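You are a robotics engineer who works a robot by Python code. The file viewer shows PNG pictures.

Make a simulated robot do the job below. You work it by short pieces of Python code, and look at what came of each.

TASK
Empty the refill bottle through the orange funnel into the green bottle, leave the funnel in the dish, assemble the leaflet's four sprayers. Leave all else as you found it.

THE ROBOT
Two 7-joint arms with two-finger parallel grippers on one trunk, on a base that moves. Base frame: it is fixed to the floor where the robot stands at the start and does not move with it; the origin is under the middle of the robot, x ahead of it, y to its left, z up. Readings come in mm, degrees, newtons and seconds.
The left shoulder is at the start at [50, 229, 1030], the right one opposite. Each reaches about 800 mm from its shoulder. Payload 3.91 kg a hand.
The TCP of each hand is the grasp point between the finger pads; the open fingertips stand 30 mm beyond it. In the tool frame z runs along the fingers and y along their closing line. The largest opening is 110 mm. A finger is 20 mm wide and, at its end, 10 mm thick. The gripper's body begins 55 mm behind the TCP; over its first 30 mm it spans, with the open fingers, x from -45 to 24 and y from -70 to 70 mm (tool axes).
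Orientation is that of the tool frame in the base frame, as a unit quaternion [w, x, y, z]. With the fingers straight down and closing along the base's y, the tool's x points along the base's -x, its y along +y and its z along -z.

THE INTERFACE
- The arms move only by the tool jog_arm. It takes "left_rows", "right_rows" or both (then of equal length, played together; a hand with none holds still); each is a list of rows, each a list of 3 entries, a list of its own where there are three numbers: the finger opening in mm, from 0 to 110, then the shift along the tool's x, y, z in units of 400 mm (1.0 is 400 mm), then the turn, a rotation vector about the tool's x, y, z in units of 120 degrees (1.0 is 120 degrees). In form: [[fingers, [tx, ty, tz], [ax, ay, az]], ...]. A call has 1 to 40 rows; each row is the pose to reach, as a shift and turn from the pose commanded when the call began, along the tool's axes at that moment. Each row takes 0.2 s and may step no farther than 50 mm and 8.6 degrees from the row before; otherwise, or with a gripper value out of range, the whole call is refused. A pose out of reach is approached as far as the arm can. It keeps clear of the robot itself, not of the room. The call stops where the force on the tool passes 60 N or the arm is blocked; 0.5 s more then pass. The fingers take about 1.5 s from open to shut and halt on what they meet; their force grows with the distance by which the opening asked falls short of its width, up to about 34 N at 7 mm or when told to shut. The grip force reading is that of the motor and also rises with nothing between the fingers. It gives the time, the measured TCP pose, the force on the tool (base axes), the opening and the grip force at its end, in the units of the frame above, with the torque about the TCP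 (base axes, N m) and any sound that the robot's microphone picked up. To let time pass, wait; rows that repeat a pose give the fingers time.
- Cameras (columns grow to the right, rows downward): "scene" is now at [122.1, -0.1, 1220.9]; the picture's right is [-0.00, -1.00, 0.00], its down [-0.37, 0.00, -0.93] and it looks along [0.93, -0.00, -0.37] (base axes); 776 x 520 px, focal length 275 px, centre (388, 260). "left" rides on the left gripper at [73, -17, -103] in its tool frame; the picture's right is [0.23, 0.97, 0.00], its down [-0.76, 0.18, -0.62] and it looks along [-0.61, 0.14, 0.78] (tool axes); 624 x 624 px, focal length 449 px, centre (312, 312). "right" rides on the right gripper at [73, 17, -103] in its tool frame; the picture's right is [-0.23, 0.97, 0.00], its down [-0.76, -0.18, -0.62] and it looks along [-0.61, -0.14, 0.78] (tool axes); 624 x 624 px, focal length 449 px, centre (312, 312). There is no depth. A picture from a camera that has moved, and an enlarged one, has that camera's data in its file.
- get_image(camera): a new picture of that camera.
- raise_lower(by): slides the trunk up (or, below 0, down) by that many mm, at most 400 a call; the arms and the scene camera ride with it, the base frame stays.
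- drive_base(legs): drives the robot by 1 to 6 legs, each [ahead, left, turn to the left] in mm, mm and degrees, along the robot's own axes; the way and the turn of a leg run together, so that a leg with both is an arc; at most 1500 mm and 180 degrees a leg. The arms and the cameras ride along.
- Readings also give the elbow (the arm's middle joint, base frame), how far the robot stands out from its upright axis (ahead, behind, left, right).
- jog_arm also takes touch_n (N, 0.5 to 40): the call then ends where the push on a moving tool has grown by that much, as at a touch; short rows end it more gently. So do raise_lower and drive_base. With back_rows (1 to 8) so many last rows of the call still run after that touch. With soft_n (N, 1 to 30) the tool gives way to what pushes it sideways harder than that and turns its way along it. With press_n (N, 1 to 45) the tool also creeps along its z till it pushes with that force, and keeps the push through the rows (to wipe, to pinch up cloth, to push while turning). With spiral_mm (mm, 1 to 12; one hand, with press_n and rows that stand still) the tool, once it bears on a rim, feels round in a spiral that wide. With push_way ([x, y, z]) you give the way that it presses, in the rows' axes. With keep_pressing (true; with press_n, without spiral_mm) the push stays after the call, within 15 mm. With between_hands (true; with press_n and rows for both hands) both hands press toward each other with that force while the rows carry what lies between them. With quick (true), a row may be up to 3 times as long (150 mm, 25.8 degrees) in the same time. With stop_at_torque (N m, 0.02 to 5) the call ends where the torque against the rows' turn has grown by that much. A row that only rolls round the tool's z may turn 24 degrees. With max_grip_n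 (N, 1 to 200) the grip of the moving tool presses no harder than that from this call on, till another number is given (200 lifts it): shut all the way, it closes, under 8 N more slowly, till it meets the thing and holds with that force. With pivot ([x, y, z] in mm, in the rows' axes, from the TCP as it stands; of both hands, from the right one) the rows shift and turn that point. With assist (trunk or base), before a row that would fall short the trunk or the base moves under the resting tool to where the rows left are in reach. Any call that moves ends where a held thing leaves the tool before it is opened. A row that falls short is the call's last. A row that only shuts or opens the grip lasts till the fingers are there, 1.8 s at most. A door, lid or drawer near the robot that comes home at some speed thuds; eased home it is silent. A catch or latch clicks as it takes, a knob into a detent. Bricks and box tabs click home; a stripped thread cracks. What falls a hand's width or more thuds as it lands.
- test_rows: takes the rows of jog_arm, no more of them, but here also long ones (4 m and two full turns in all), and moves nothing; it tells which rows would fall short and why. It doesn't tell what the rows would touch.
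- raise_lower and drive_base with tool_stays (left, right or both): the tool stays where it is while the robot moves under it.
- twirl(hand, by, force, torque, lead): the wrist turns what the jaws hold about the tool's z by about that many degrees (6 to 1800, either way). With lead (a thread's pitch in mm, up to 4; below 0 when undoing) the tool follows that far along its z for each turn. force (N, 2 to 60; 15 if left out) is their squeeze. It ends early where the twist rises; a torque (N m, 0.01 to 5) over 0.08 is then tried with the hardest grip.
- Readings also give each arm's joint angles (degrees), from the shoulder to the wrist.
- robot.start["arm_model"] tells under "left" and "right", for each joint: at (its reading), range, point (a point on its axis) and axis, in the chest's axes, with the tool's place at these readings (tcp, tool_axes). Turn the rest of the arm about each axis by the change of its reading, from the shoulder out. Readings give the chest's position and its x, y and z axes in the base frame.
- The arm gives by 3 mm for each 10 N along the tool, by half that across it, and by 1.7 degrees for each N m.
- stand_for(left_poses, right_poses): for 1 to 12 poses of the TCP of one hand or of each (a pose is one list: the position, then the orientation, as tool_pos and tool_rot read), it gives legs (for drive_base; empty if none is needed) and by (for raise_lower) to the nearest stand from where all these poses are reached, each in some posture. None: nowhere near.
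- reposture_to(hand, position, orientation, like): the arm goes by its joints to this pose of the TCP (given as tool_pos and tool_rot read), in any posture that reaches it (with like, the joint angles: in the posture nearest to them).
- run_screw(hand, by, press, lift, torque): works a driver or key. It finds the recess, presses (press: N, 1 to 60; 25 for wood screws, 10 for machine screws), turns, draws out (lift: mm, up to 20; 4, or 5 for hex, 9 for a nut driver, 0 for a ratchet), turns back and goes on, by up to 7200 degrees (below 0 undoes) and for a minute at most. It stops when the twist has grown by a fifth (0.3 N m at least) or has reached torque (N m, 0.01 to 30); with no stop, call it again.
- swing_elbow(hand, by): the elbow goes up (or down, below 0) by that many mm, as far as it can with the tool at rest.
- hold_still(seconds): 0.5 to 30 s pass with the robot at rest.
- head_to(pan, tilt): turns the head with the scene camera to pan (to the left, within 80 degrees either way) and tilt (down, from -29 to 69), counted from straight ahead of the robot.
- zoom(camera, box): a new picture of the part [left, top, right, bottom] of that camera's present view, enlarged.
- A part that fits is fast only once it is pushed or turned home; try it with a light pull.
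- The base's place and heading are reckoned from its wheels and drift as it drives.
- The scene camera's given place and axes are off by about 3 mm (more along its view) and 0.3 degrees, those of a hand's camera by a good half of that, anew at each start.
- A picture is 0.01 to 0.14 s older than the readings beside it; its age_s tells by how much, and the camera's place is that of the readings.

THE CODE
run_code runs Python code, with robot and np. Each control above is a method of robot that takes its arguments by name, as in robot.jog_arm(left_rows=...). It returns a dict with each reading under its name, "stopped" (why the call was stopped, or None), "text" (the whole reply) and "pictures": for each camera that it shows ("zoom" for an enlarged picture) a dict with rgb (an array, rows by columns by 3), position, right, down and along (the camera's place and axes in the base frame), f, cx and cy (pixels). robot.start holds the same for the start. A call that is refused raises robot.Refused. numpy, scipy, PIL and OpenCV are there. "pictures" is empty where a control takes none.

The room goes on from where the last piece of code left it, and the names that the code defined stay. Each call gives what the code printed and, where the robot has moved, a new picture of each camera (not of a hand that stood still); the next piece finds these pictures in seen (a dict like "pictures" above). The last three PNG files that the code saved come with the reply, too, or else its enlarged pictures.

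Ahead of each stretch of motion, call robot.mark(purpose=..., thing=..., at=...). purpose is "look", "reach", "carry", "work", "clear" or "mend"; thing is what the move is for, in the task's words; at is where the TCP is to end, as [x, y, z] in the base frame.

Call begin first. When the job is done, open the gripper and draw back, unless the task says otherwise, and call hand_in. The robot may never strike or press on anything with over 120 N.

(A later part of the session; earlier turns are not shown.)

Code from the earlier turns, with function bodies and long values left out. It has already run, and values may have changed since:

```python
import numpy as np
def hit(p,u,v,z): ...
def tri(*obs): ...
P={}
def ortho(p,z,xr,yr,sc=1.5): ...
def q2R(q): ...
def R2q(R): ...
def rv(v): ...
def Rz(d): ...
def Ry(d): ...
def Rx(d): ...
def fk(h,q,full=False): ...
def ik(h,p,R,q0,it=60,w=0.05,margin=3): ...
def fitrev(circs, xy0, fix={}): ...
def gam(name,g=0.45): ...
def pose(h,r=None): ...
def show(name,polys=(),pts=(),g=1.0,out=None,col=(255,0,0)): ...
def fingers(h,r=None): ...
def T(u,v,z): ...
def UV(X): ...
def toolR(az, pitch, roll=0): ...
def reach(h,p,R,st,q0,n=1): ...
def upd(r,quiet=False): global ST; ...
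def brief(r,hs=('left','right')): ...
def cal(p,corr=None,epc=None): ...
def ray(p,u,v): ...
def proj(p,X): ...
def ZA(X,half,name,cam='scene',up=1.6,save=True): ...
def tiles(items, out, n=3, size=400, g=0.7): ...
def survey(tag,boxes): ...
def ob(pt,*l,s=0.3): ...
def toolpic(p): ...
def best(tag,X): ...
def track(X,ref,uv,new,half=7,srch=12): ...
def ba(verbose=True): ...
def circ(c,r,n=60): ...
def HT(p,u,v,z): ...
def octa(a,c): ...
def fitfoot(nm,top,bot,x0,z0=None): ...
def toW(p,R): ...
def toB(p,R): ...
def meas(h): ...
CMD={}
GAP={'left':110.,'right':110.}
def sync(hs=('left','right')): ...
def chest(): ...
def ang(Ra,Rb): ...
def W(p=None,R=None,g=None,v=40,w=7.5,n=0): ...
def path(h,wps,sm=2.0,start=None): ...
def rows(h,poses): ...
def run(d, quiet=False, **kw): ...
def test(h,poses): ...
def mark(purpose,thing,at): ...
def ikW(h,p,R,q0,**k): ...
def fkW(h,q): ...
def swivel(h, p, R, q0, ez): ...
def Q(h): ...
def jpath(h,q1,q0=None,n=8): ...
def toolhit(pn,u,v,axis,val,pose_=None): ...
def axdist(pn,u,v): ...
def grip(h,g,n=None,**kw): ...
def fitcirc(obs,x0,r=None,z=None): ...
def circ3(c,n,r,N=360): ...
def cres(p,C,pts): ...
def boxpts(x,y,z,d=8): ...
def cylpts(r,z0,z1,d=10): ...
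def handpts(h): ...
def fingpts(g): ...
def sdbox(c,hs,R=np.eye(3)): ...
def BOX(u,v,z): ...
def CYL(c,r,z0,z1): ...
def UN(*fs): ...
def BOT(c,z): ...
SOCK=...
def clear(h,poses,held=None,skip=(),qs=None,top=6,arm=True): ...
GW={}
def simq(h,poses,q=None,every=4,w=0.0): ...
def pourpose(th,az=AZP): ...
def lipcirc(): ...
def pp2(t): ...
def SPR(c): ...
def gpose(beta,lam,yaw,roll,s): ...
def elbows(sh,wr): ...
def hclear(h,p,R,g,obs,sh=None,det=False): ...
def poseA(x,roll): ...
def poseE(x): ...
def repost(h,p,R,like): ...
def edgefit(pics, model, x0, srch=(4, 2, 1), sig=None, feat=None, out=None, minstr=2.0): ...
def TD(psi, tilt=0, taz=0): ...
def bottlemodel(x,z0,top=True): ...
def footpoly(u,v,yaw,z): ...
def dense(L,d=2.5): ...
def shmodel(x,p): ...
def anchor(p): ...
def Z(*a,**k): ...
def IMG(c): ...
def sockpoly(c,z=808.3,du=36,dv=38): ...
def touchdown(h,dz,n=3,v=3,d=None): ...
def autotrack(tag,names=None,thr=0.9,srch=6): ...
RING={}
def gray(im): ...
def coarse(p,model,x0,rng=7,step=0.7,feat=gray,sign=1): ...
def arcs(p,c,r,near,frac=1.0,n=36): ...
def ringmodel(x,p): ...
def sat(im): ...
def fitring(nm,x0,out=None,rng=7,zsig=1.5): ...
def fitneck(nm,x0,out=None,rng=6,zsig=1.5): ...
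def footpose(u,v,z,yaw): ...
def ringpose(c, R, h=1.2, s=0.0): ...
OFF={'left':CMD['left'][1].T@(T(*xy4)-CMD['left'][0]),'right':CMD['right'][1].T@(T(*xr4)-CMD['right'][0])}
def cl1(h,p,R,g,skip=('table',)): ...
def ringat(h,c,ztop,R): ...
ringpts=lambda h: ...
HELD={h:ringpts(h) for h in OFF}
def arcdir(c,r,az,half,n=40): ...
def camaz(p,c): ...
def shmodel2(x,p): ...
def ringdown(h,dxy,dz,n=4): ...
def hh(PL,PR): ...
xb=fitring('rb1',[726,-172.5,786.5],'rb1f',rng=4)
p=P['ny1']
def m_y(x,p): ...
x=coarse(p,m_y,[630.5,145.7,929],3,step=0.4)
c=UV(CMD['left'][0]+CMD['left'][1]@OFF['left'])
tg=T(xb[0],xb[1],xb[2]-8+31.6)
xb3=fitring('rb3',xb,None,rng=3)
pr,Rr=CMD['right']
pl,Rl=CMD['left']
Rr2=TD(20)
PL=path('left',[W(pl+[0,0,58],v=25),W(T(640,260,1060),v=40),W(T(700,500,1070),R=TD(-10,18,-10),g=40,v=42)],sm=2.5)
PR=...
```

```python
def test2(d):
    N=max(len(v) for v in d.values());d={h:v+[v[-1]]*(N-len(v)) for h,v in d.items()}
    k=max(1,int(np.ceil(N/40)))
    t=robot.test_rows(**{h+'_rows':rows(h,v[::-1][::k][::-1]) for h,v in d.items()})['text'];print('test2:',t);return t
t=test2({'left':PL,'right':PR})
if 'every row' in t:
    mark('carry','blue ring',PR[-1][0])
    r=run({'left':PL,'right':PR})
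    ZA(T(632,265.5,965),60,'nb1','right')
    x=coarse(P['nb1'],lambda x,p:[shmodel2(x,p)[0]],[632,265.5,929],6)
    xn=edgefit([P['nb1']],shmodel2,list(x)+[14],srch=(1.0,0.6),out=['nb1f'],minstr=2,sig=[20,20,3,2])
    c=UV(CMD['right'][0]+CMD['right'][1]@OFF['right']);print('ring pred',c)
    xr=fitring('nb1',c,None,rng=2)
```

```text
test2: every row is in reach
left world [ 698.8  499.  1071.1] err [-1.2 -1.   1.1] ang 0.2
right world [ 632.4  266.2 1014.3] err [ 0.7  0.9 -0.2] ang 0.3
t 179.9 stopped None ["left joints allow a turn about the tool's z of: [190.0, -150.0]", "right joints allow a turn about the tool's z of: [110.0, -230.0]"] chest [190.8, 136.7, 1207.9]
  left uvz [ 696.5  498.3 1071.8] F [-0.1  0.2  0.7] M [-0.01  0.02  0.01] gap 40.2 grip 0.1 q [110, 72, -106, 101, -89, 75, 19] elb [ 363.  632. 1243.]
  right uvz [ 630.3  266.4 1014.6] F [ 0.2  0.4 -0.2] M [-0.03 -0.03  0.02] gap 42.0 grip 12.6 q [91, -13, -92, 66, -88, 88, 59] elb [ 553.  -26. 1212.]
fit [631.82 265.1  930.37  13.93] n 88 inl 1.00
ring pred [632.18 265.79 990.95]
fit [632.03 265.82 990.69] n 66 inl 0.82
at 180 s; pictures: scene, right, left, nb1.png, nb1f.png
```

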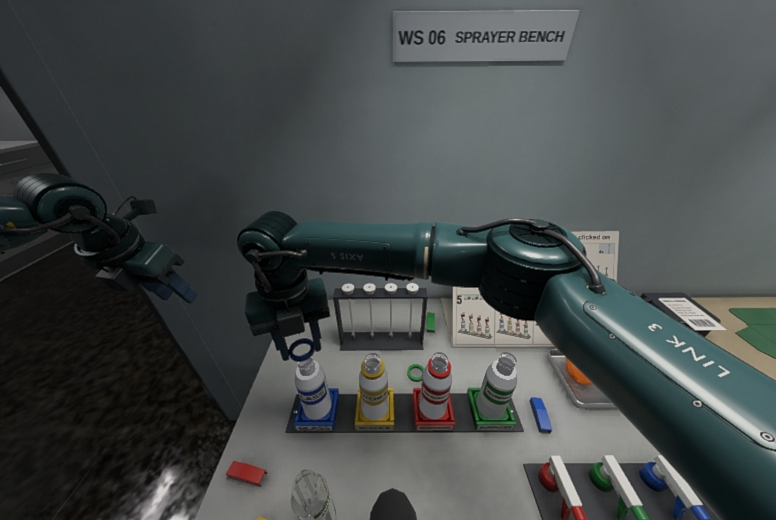

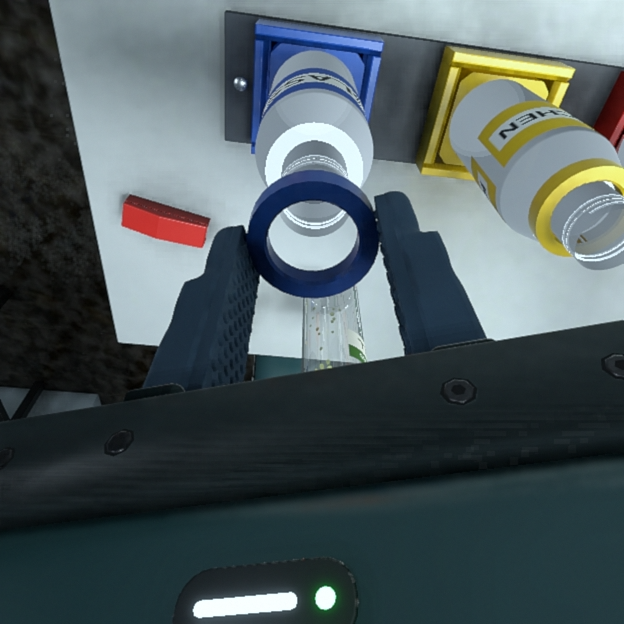

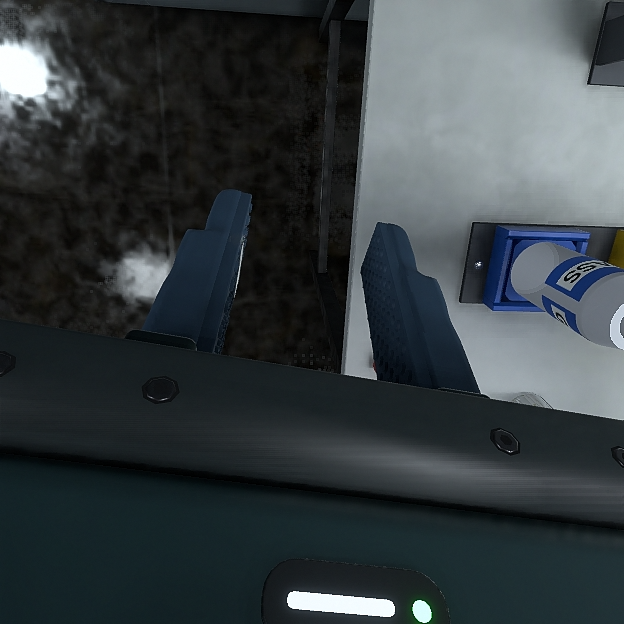

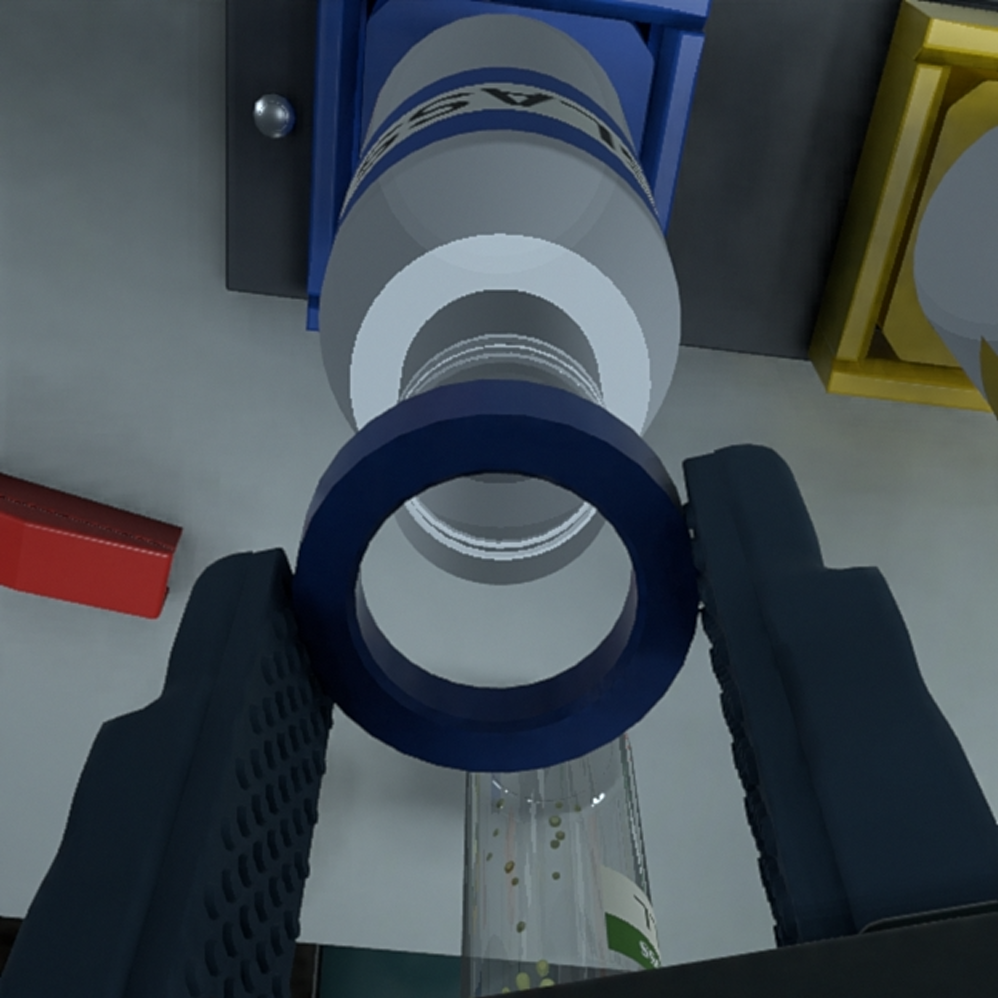

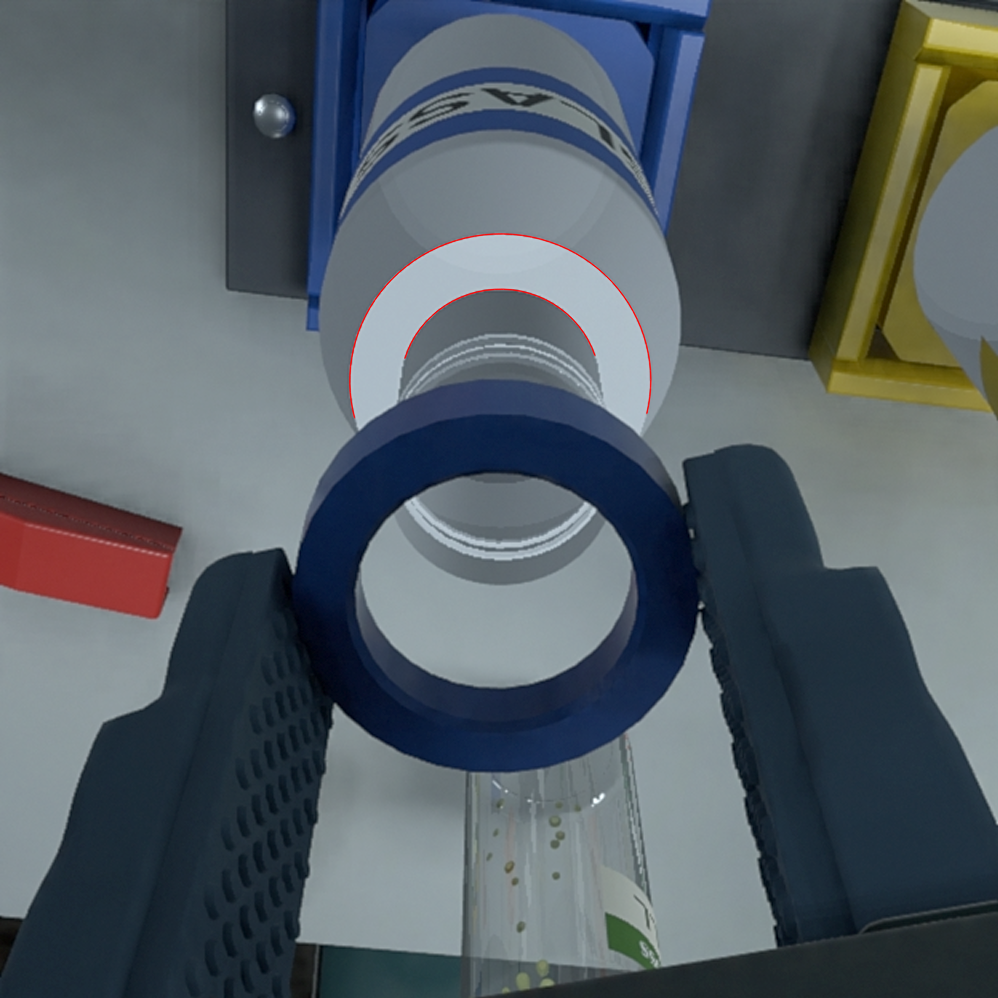

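```python
ps=ringdown('right',(-0.3,-0.3),55.5)
mark('carry','blue ring',ps[-1][0])
r=run({'right':ps},touch_n=4)
print('ring top',UV(CMD['right'][0]+CMD['right'][1]@OFF['right']))
ZA(T(632,265.5,940),50,'nb2','right')
pr,Rr=CMD['right']
Rg_=TD(-30,5,150);pg=ringpose(RING['green'],Rg_,1.2,0)
Rg_=TD(-30);pg=ringpose(RING['green'],Rg_,1.2,0)
GW['right']=0;g0=GAP['right'];GAP['right']=56
PR=path('right',[W(pr+[0,0,58],v=25),W(T(690,120,1030),R=TD(-12),v=40),W(T(722,52,1010),R=Rg_,v=35),W(pg+[-3,0,100],v=35),W(pg+[0,0,45],v=25)],sm=2)
GAP['right']=g0
clear('right',PR,skip=('table',),top=10);test('right',PR)
clear('right',[(pg+[0,0,d],Rg_,56) for d in range(45,-1,-5)],skip=('table',),top=10)
```

```text
right world [631.3 264.1 962.5] err [-0.2 -1.1  3.6] ang 0.2
t 183.2 stopped stopped in row 13 (right hand): the force on the tool changed by as much as was asked; the commanded pose now lies on the row's line, as far along as the tool got ["right joints allow a turn about the tool's z of: [110.0, -230.0]", "stopped in row 13 (right hand): the force on the tool changed by as much as was asked; the commanded pose now lies on the row's line, as far along as the tool got"] chest [190.7, 136.7, 1207.9]
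  right uvz [628.4 263.6 962.6] F [-0.7 -0.1  0. ] M [-0.01 -0.01 -0.01] gap 42.0 grip 13.0 q [86, -13, -96, 65, -91, 83, 59] elb [ 552.  -25. 1190.]
ring top [631.62 264.38 939.04]
clear: [(10, 'fing-blue', 0), (18, 'hand-rack', 16), (19, 'hand-red', 16), (32, 'fing-holder', 16), (33, 'fing-red', 13), (34, 'hand-tubes', 16), (37, 'fing-yellow', 5), (54, 'fing-rack', 13), (55, 'fing-tubes', 13), (56, 'hand-yellow', 15)] q end [  77.   15. -101.   70.  -97.   73.   87.]
test: every row is in reach
clear: [(18, 'hand-rack', 9), (19, 'hand-red', 9), (25, 'fing-holder', 9), (25, 'fing-red', 8), (33, 'fore-red', 9), (34, 'hand-tubes', 0), (41, 'fing-rack', 8), (44, 'fore-tubes', 9), (50, 'fore-rack', 9), (54, 'fore-green', 9)] q end [  73.   13. -104.   64.  -98.   68.   85.]
at 183 s; pictures: scene, right, nb2.png
```

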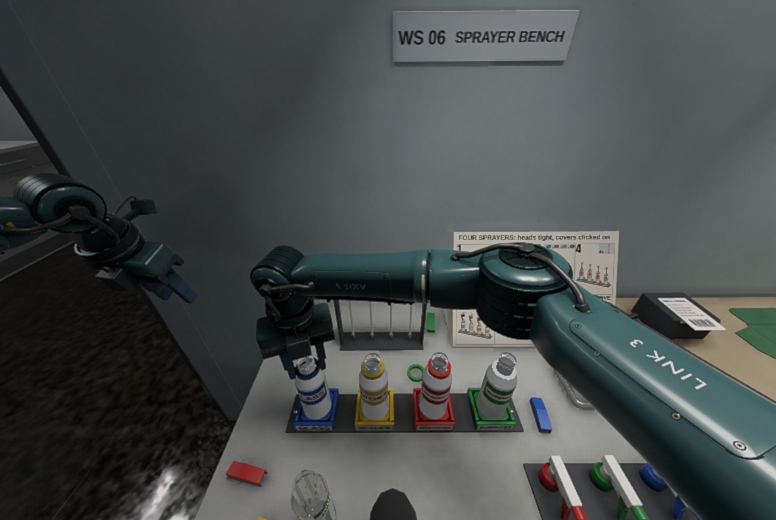

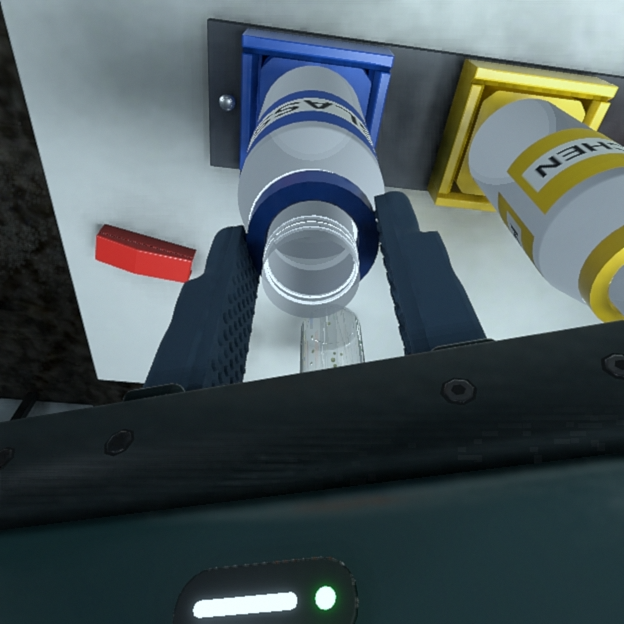

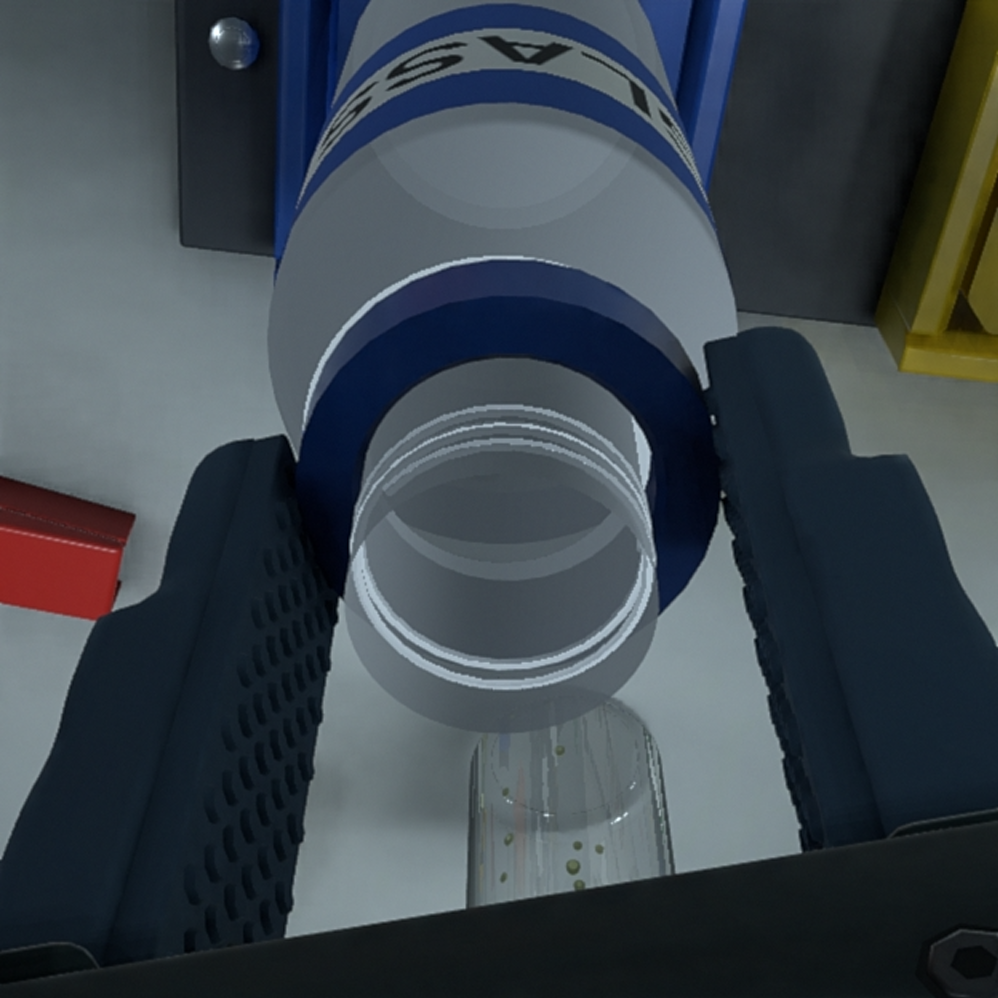

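```python
mark('clear','blue ring',pr+[0,0,58])
grip('right',56)
pr,Rr=CMD['right']
PR=path('right',[W(pr+[0,0,58],v=25),W(T(690,120,1030),R=TD(-12),v=40),W(T(722,52,1010),R=Rg_,v=35),W(pg+[0,0,68],v=30)],sm=2)
mark('reach','green ring',PR[-1][0])
r=run({'right':PR})
ZA(T(725,51,783),55,'rg1','right');xg=fitring('rg1',[725,51,786.5],'rg1f',rng=5)
ZA(T(770,20,950),110,'rg1s','scene')
```

```text
right world [631.3 264.1 962.5] err [-0.  0. -0.] ang 0.0
t 183.7 stopped None ["right joints allow a turn about the tool's z of: [110.0, -230.0]"] chest [190.8, 136.7, 1207.9]
  right uvz [628.4 263.6 962.5] F [-0.6  0.1 -0.9] M [ 0.02 -0.    0.03] gap 55.9 grip 0.0 q [86, -13, -96, 65, -91, 83, 59] elb [ 552.  -25. 1190.]
right world [725.7  52.2 877.2] err [ 0.6  1.1 -0.5] ang 0.2
t 187.4 stopped None ["right joints allow a turn about the tool's z of: [80.0, -260.0]"] chest [190.8, 136.7, 1207.9]
  right uvz [723.9  52.  877.5] F [0.4 0.5 0.6] M [-0.03 -0.02 -0.01] gap 55.9 grip 0.0 q [79, 16, -100, 72, -96, 75, 87] elb [ 552. -179. 1148.]
fit [721.49  51.94 786.27] n 69 inl 0.93
at 187 s; pictures: scene, right, rg1.png, rg1f.png, rg1s.png
```

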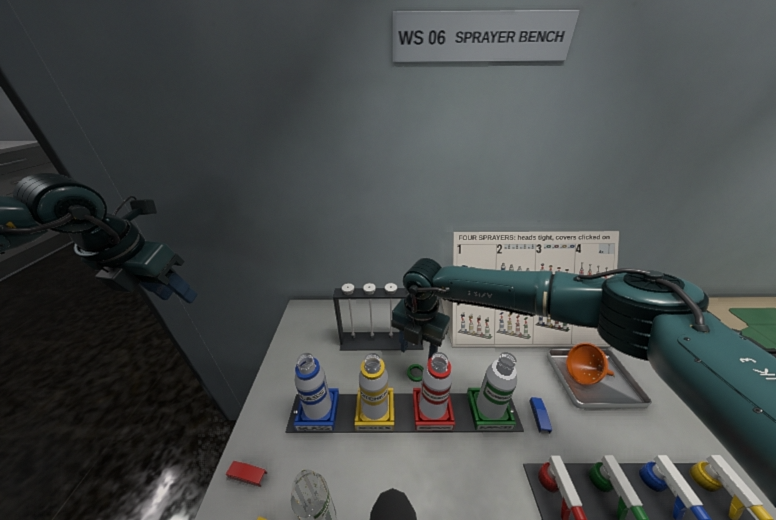

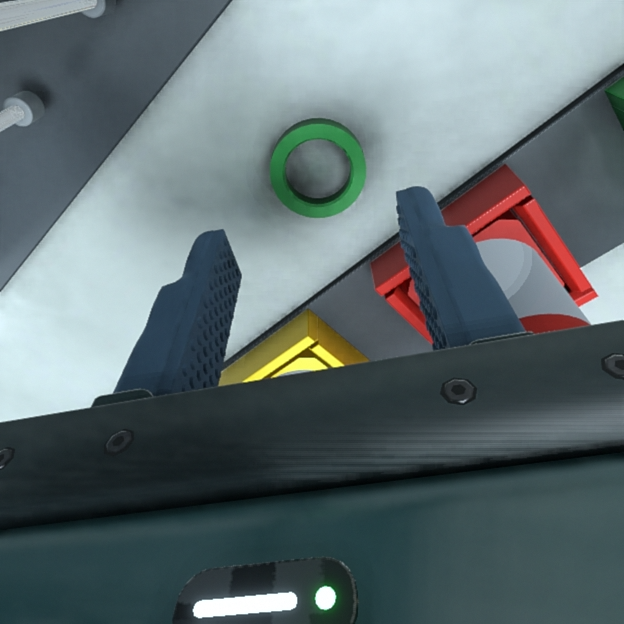

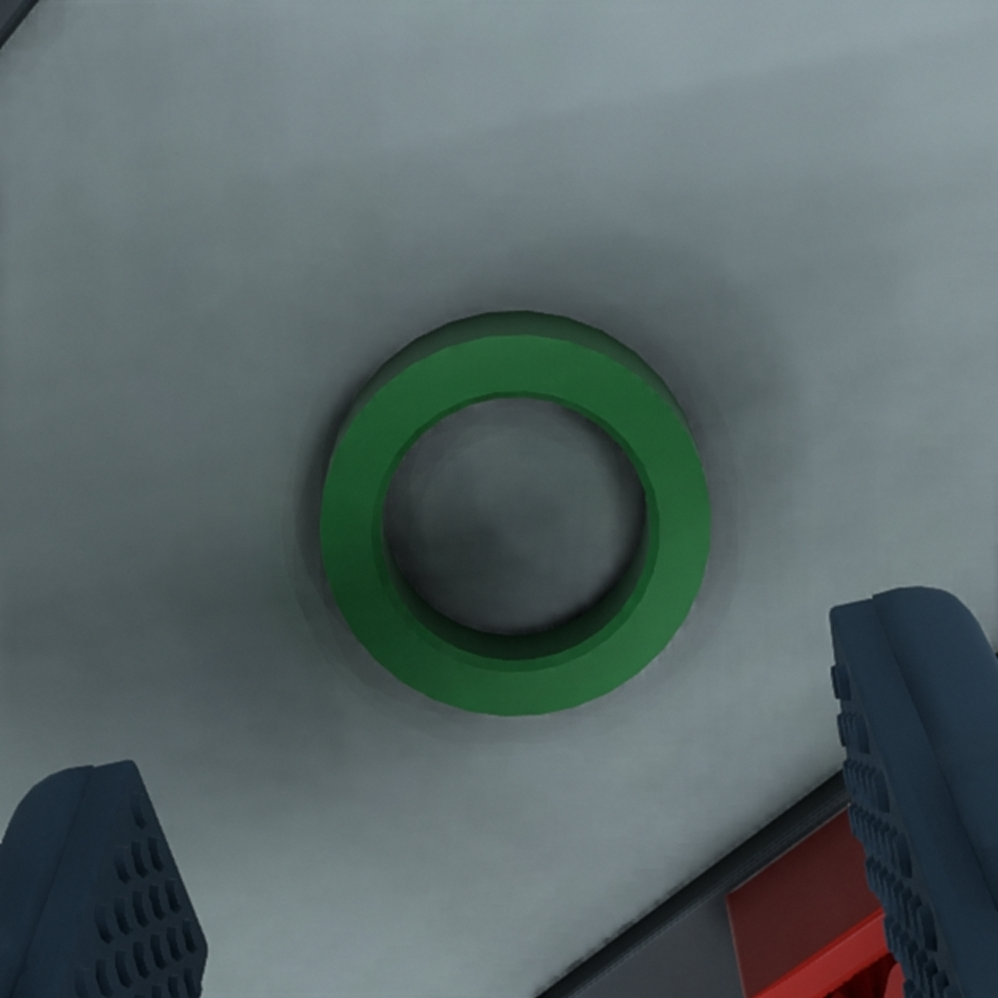

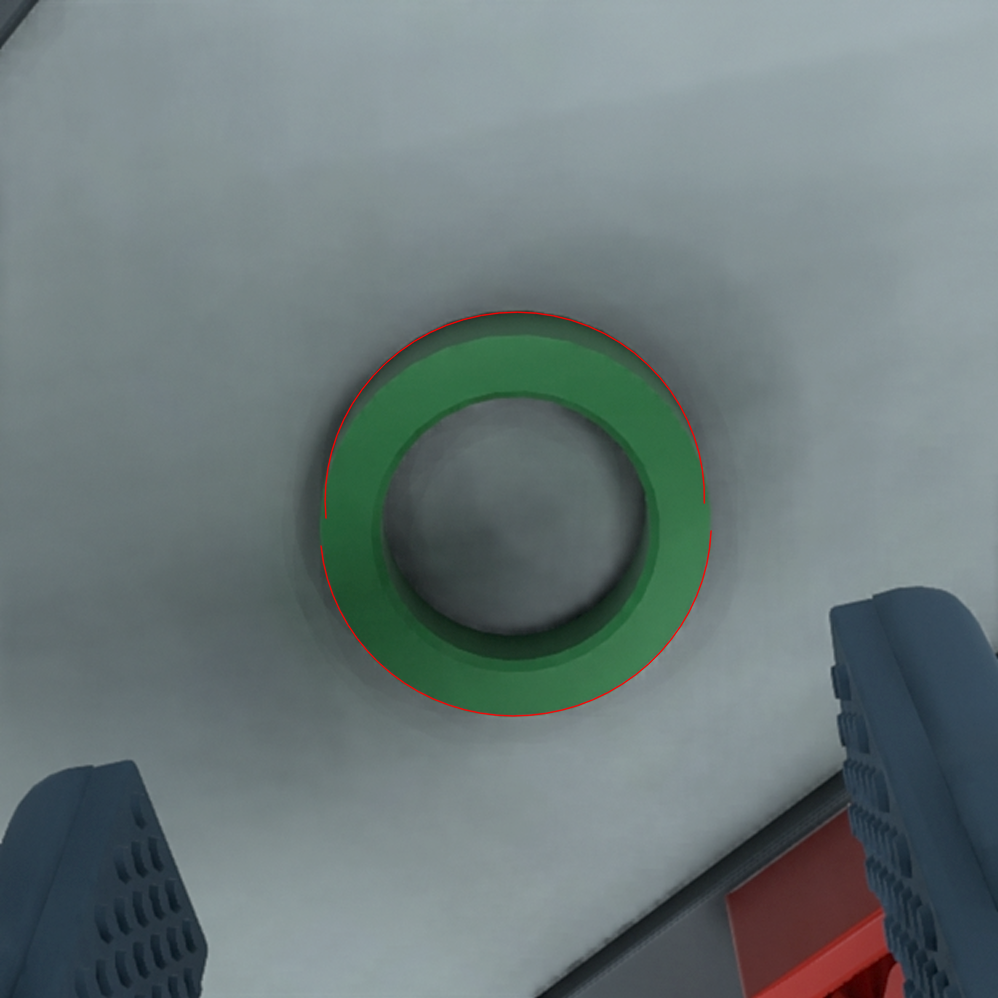

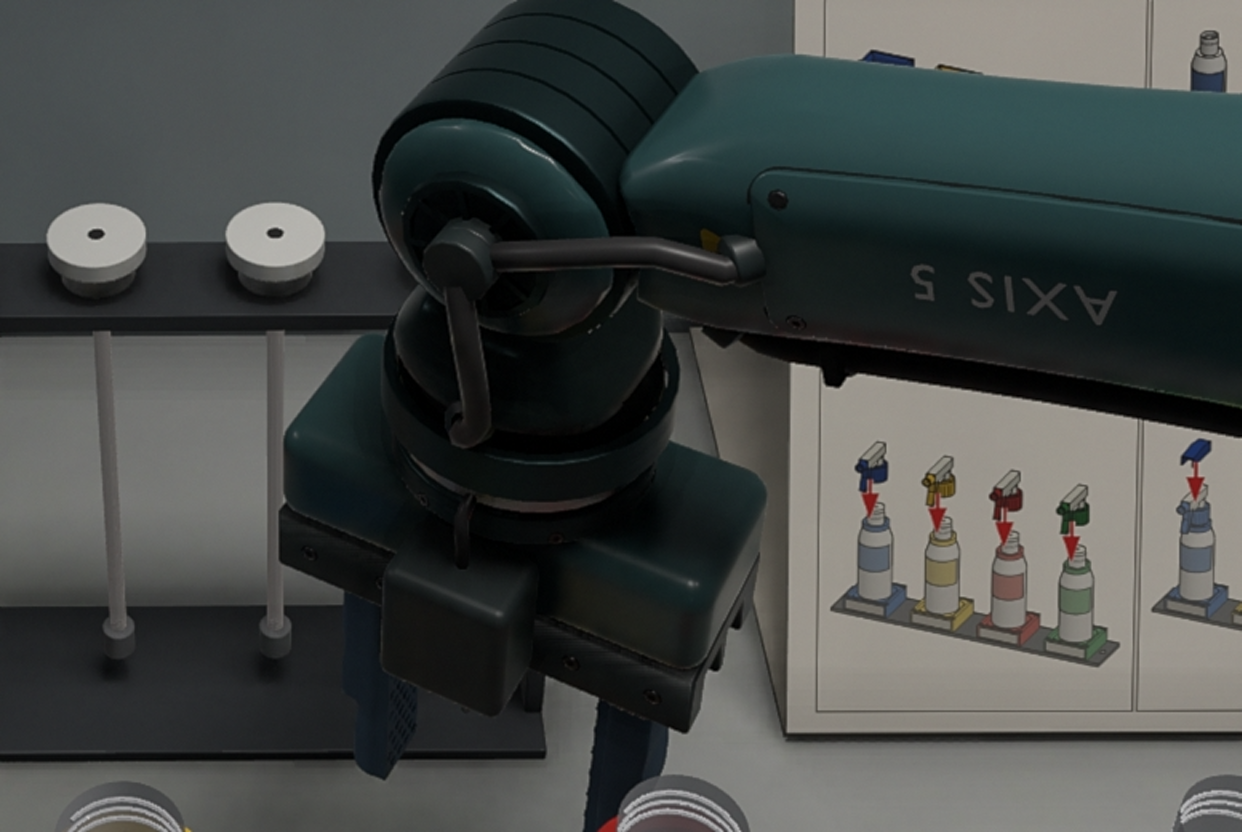

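```python
pr,Rr=CMD['right'];tg=T(xg[0]+0.5,xg[1],xg[2]-8+31.5)
PR=path('right',[W(np.r_[tg[:2],pr[2]-20],v=5),W(tg,v=5,g=54)],sm=1)
mark('reach','green ring',tg)
r=run({'right':PR},touch_n=3)
if not r['stopped']:
    grip('right',0,14)
    ZA(T(*xg),45,'rg3','right');xg3=fitring('rg3',xg,'rg3f',rng=3)
    OFF['right']=CMD['right'][1].T@(T(*xg3)-CMD['right'][0]);print(OFF['right'])
    HELD['right']=ringpts('right');GW['right']=42
for i,v in enumerate([210.5,160.7]):
    ZA(T(824,v,960),30,'cap%d'%i,'scene')
```

```text
right world [722.6  51.4 810.7] err [ 0.6 -0.5  0.9] ang 0.1
t 190.7 stopped None ["right joints allow a turn about the tool's z of: [90.0, -250.0]"] chest [190.8, 136.7, 1207.9]
  right uvz [721.   50.5 811. ] F [-0.5 -0.8  0. ] M [-0.01 -0.02 -0.01] gap 55.1 grip 0.0 q [72, 13, -102, 65, -100, 69, 85] elb [ 546. -169. 1113.]
right world [722.1  51.8 810.8] err [-0.  -0.   0.8] ang 0.3
t 191.9 stopped None ["right joints allow a turn about the tool's z of: [90.0, -250.0]"] chest [190.8, 136.7, 1207.9]
  right uvz [720.6  50.9 811.1] F [-1.2  0.4 -0.2] M [-0.04 -0.01  0.02] gap 42.1 grip 12.1 q [72, 13, -102, 65, -100, 69, 85] elb [ 546. -170. 1113.]
fit [722.72  51.6  787.13] n 69 inl 0.93
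[ 0.55 -0.13 23.16]
at 192 s; pictures: scene, right, rg3f.png, cap0.png, cap1.png
```

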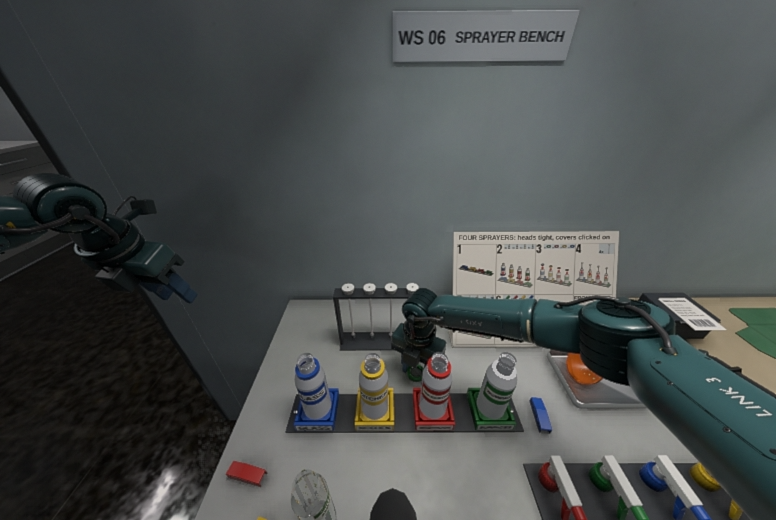

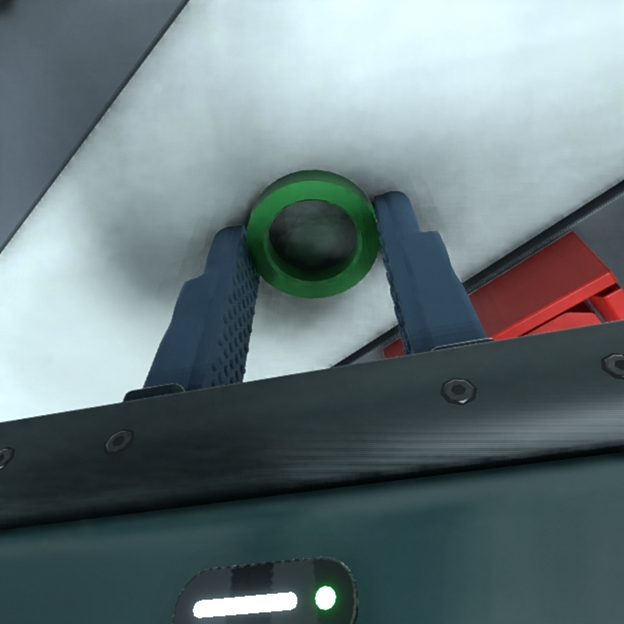

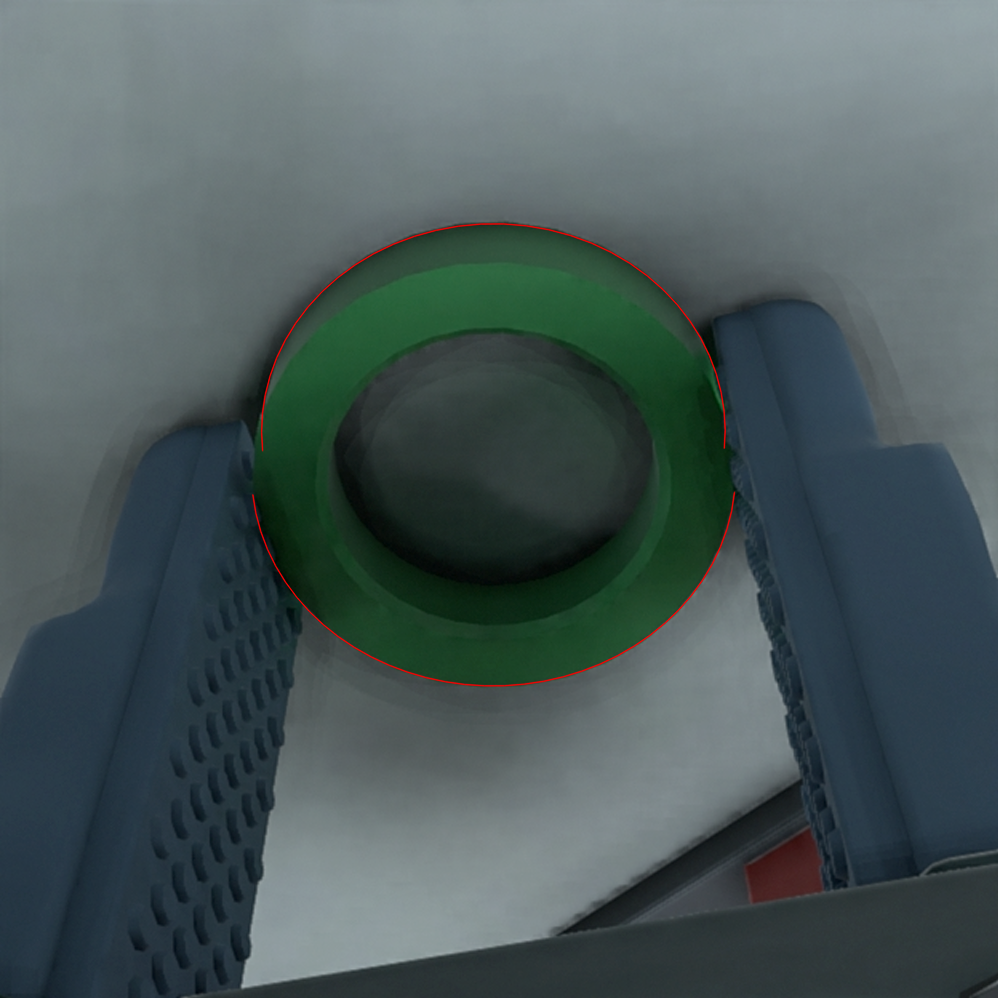

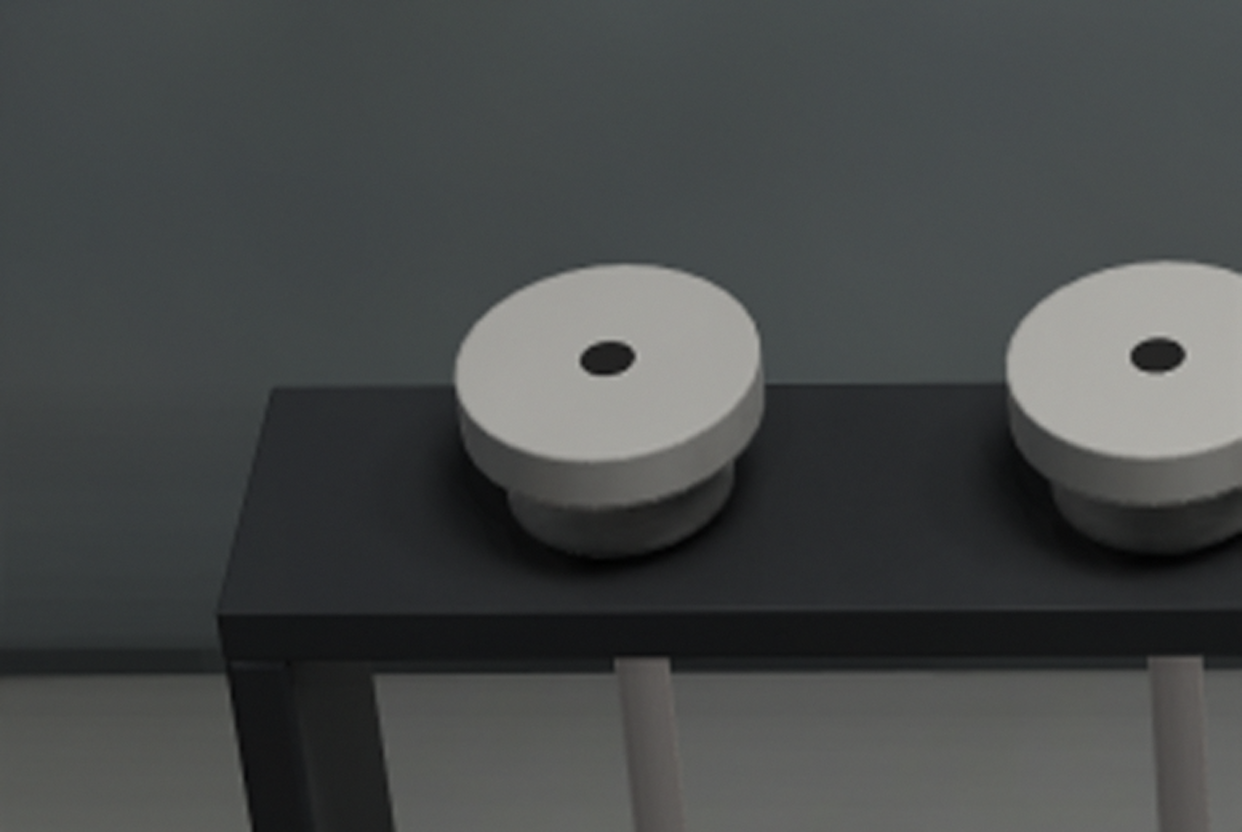

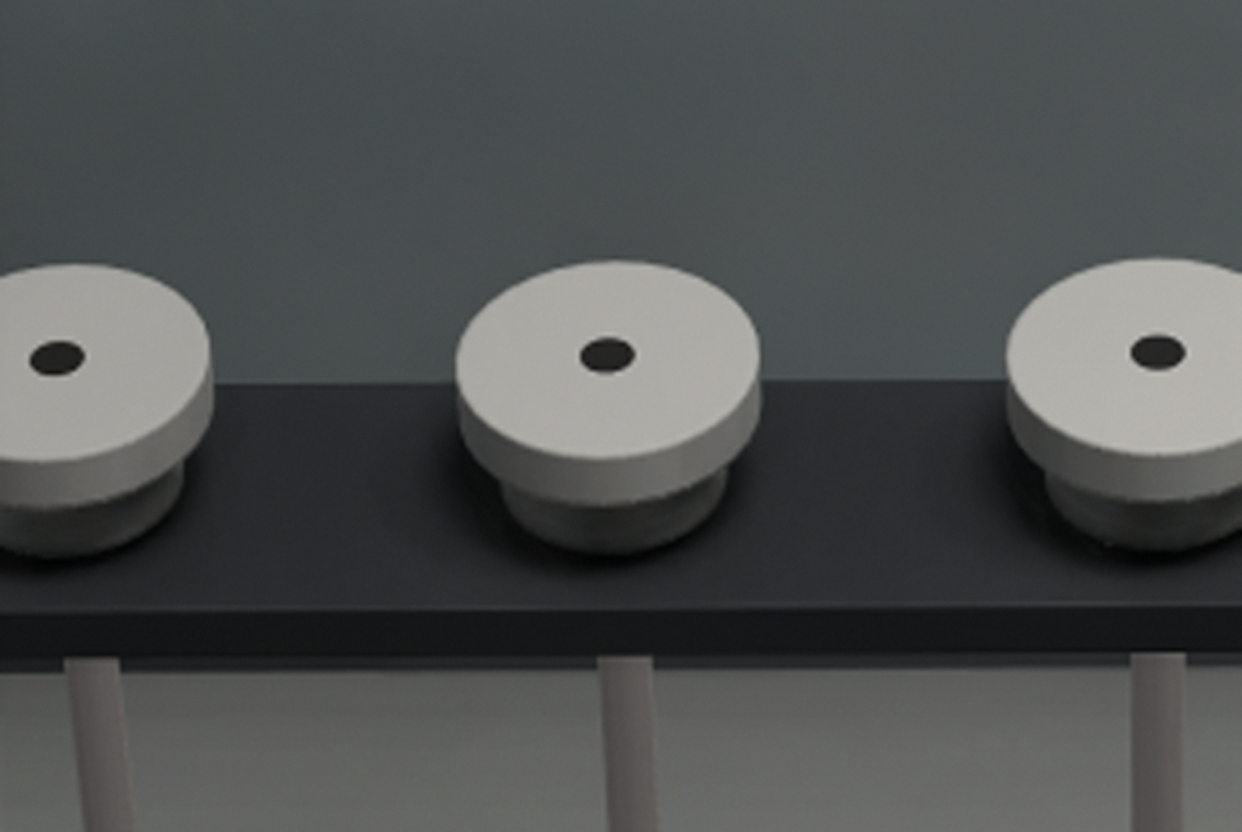

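```python
pr,Rr=CMD['right'];pl,Rl=CMD['left']
TUB=[np.array([822.,v]) for v in (210.5,160.7,110.7,61.)];ZC=967.5
Rt=TD(0,18,0)
def capat(c,zt,R,zz=26.): return T(c[0],c[1],zt-3)-R@np.array([0,0,zz])
Rr2=TD(-10)
PR=path('right',[W(pr+T(0,0,20),v=12),W(pr+T(1,0,150),v=32),W(T(715,35,1030),v=32),W(T(640,-85,1035),R=Rr2,v=35),W(ringat('right',SOCK['green']-[1,0],961+8+22,Rr2),v=20)],sm=2.5)
PL=path('left',[W(n=5),W(T(790,260,1060),R=Rt,v=35),W(capat(TUB[0],ZC+30,Rt),g=40,v=25)],sm=2.5)
print(len(PL),len(PR))
clear('left',PL,skip=('table',));clear('right',PR,held=HELD['right'],skip=('table',));hh(PL,PR)
t=test2({'left':PL,'right':PR})
q=simq('left',[(capat(TUB[0],ZC+d,Rt),Rt,0) for d in (30,0,100,190)]+[(capat(SOCK['blue'],ZC+d,Rt),Rt,0) for d in (190,100,0)],every=1)
```

```text
18 16
clear: [(20, 'fing-tubes', 17), (37, 'fing-rack', 17), (102, 'hand-tubes', 17), (118, 'hand-rack', 17), (118, 'hand-wall', 17), (139, 'fing-blue', 10)] q end [  99.   19. -106.   72.  -93.   69.   55.]
clear: [(16, 'hand-red', 1), (19, 'hand-rack', 2), (24, 'held-green', 15), (25, 'fing-green', 15), (26, 'fing-holder', 1), (26, 'fing-red', 0)] q end [ 92.  52. -93. 112. -89.  88.  70.]
hand-hand [368, 366, 360, 354, 349, 341, 320, 288, 263, 250, 248, 249, 251, 247, 238, 227, 219, 216]
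test2: every row is in reach
0 [ 814.  211. 1019.] [  99.   19. -106.   72.  -93.   69.   55.] elb [ 554.  429. 1248.] e 0 0
1 [814. 211. 989.] [  96.   19. -108.   72.  -95.   66.   56.] elb [ 556.  427. 1233.] e 0 0
2 [ 814.  211. 1089.] [ 105.   19. -103.   71.  -88.   76.   52.] elb [ 548.  428. 1280.] e 0 0
3 [ 814.  211. 1179.] [112.  17. -99.  64. -83.  84.  47.] elb [ 539.  416. 1318.] e 0 0
4 [ 624.  266. 1179.] [123.  44. -97. 117. -79.  88.  72.] elb [ 459.  546. 1333.] e 0 0
5 [ 624.  266. 1089.] [ 114.   45. -104.  124.  -92.   79.   78.] elb [ 473.  550. 1299.] e 0 0
6 [624. 266. 989.] [ 103.   43. -113.  124. -108.   71.   85.] elb [ 491.  544. 1256.] e 0 0
at 192 s; pictures: scene
```

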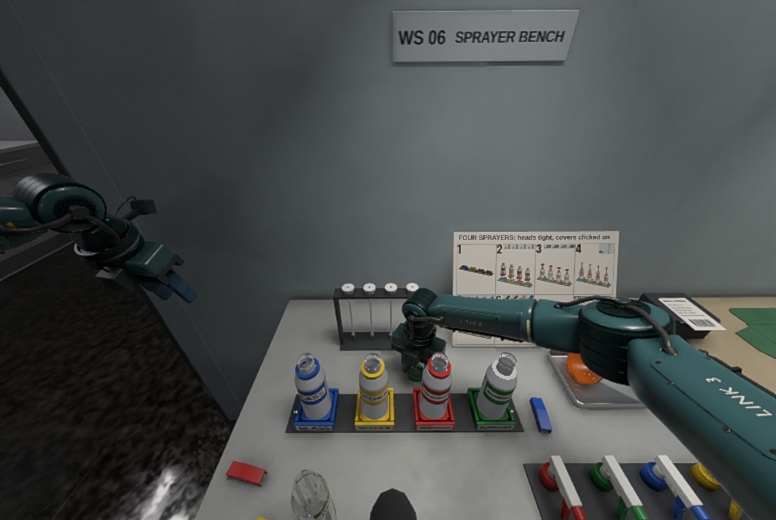

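```python
mark('carry','green ring',PR[-1][0])
r=run({'left':PL,'right':PR})
ZA(T(632,-94,965),60,'ng1','right')
x=coarse(P['ng1'],lambda x,p:[shmodel2(x,p)[0]],[631,-94,929],6)
xn=edgefit([P['ng1']],shmodel2,list(x)+[14],srch=(1.0,0.6),out=['ng1f'],minstr=2,sig=[20,20,3,2])
c=UV(CMD['right'][0]+CMD['right'][1]@OFF['right']);print('ring pred',c)
xr=fitring('ng1',c,None,rng=2)
def capmodel(x,p): return [circ(T(*x[:3]),x[3] if len(x)>3 else 14,48)]
ZA(T(822,210.5,ZC),45,'tc1','left')
x=coarse(P['tc1'],capmodel,[822,210.5,ZC],6);xc=edgefit([P['tc1']],capmodel,x,srch=(1.0,0.6),out=['tc1f'],sig=[20,20,3])
```

```text
left world [ 813.   210.2 1020.8] err [-1.  -0.3  1.5] ang 0.3
right world [ 629.5  -92.8 1014.4] err [-0.9  1.2  0.3] ang 0.1
t 196.0 stopped None ["left joints allow a turn about the tool's z of: [220.0, -120.0]", "right joints allow a turn about the tool's z of: [100.0, -240.0]"] chest [190.8, 136.8, 1208.1]
  left uvz [ 812.2  210.5 1021.1] F [0.5 0.3 0.3] M [-0.03 -0.01 -0.01] gap 40.2 grip 0.0 q [98, 20, -105, 73, -94, 70, 55] elb [ 550.  430. 1244.]
  right uvz [ 629.6  -93.8 1015. ] F [-0.8  0.2 -0.7] M [-0.01  0.    0.  ] gap 42.1 grip 12.7 q [92, 52, -94, 112, -89, 88, 70] elb [ 465. -343. 1216.]
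fit [630.45 -94.95 930.56  13.92] n 88 inl 1.00
ring pred [630.73 -93.63 991.09]
fit [630.59 -93.59 990.54] n 67 inl 0.87
fit [822.22 210.8  965.88] n 48 inl 0.98
at 196 s; pictures: scene, right, left, ng1f.png, tc1.png, tc1f.png
```

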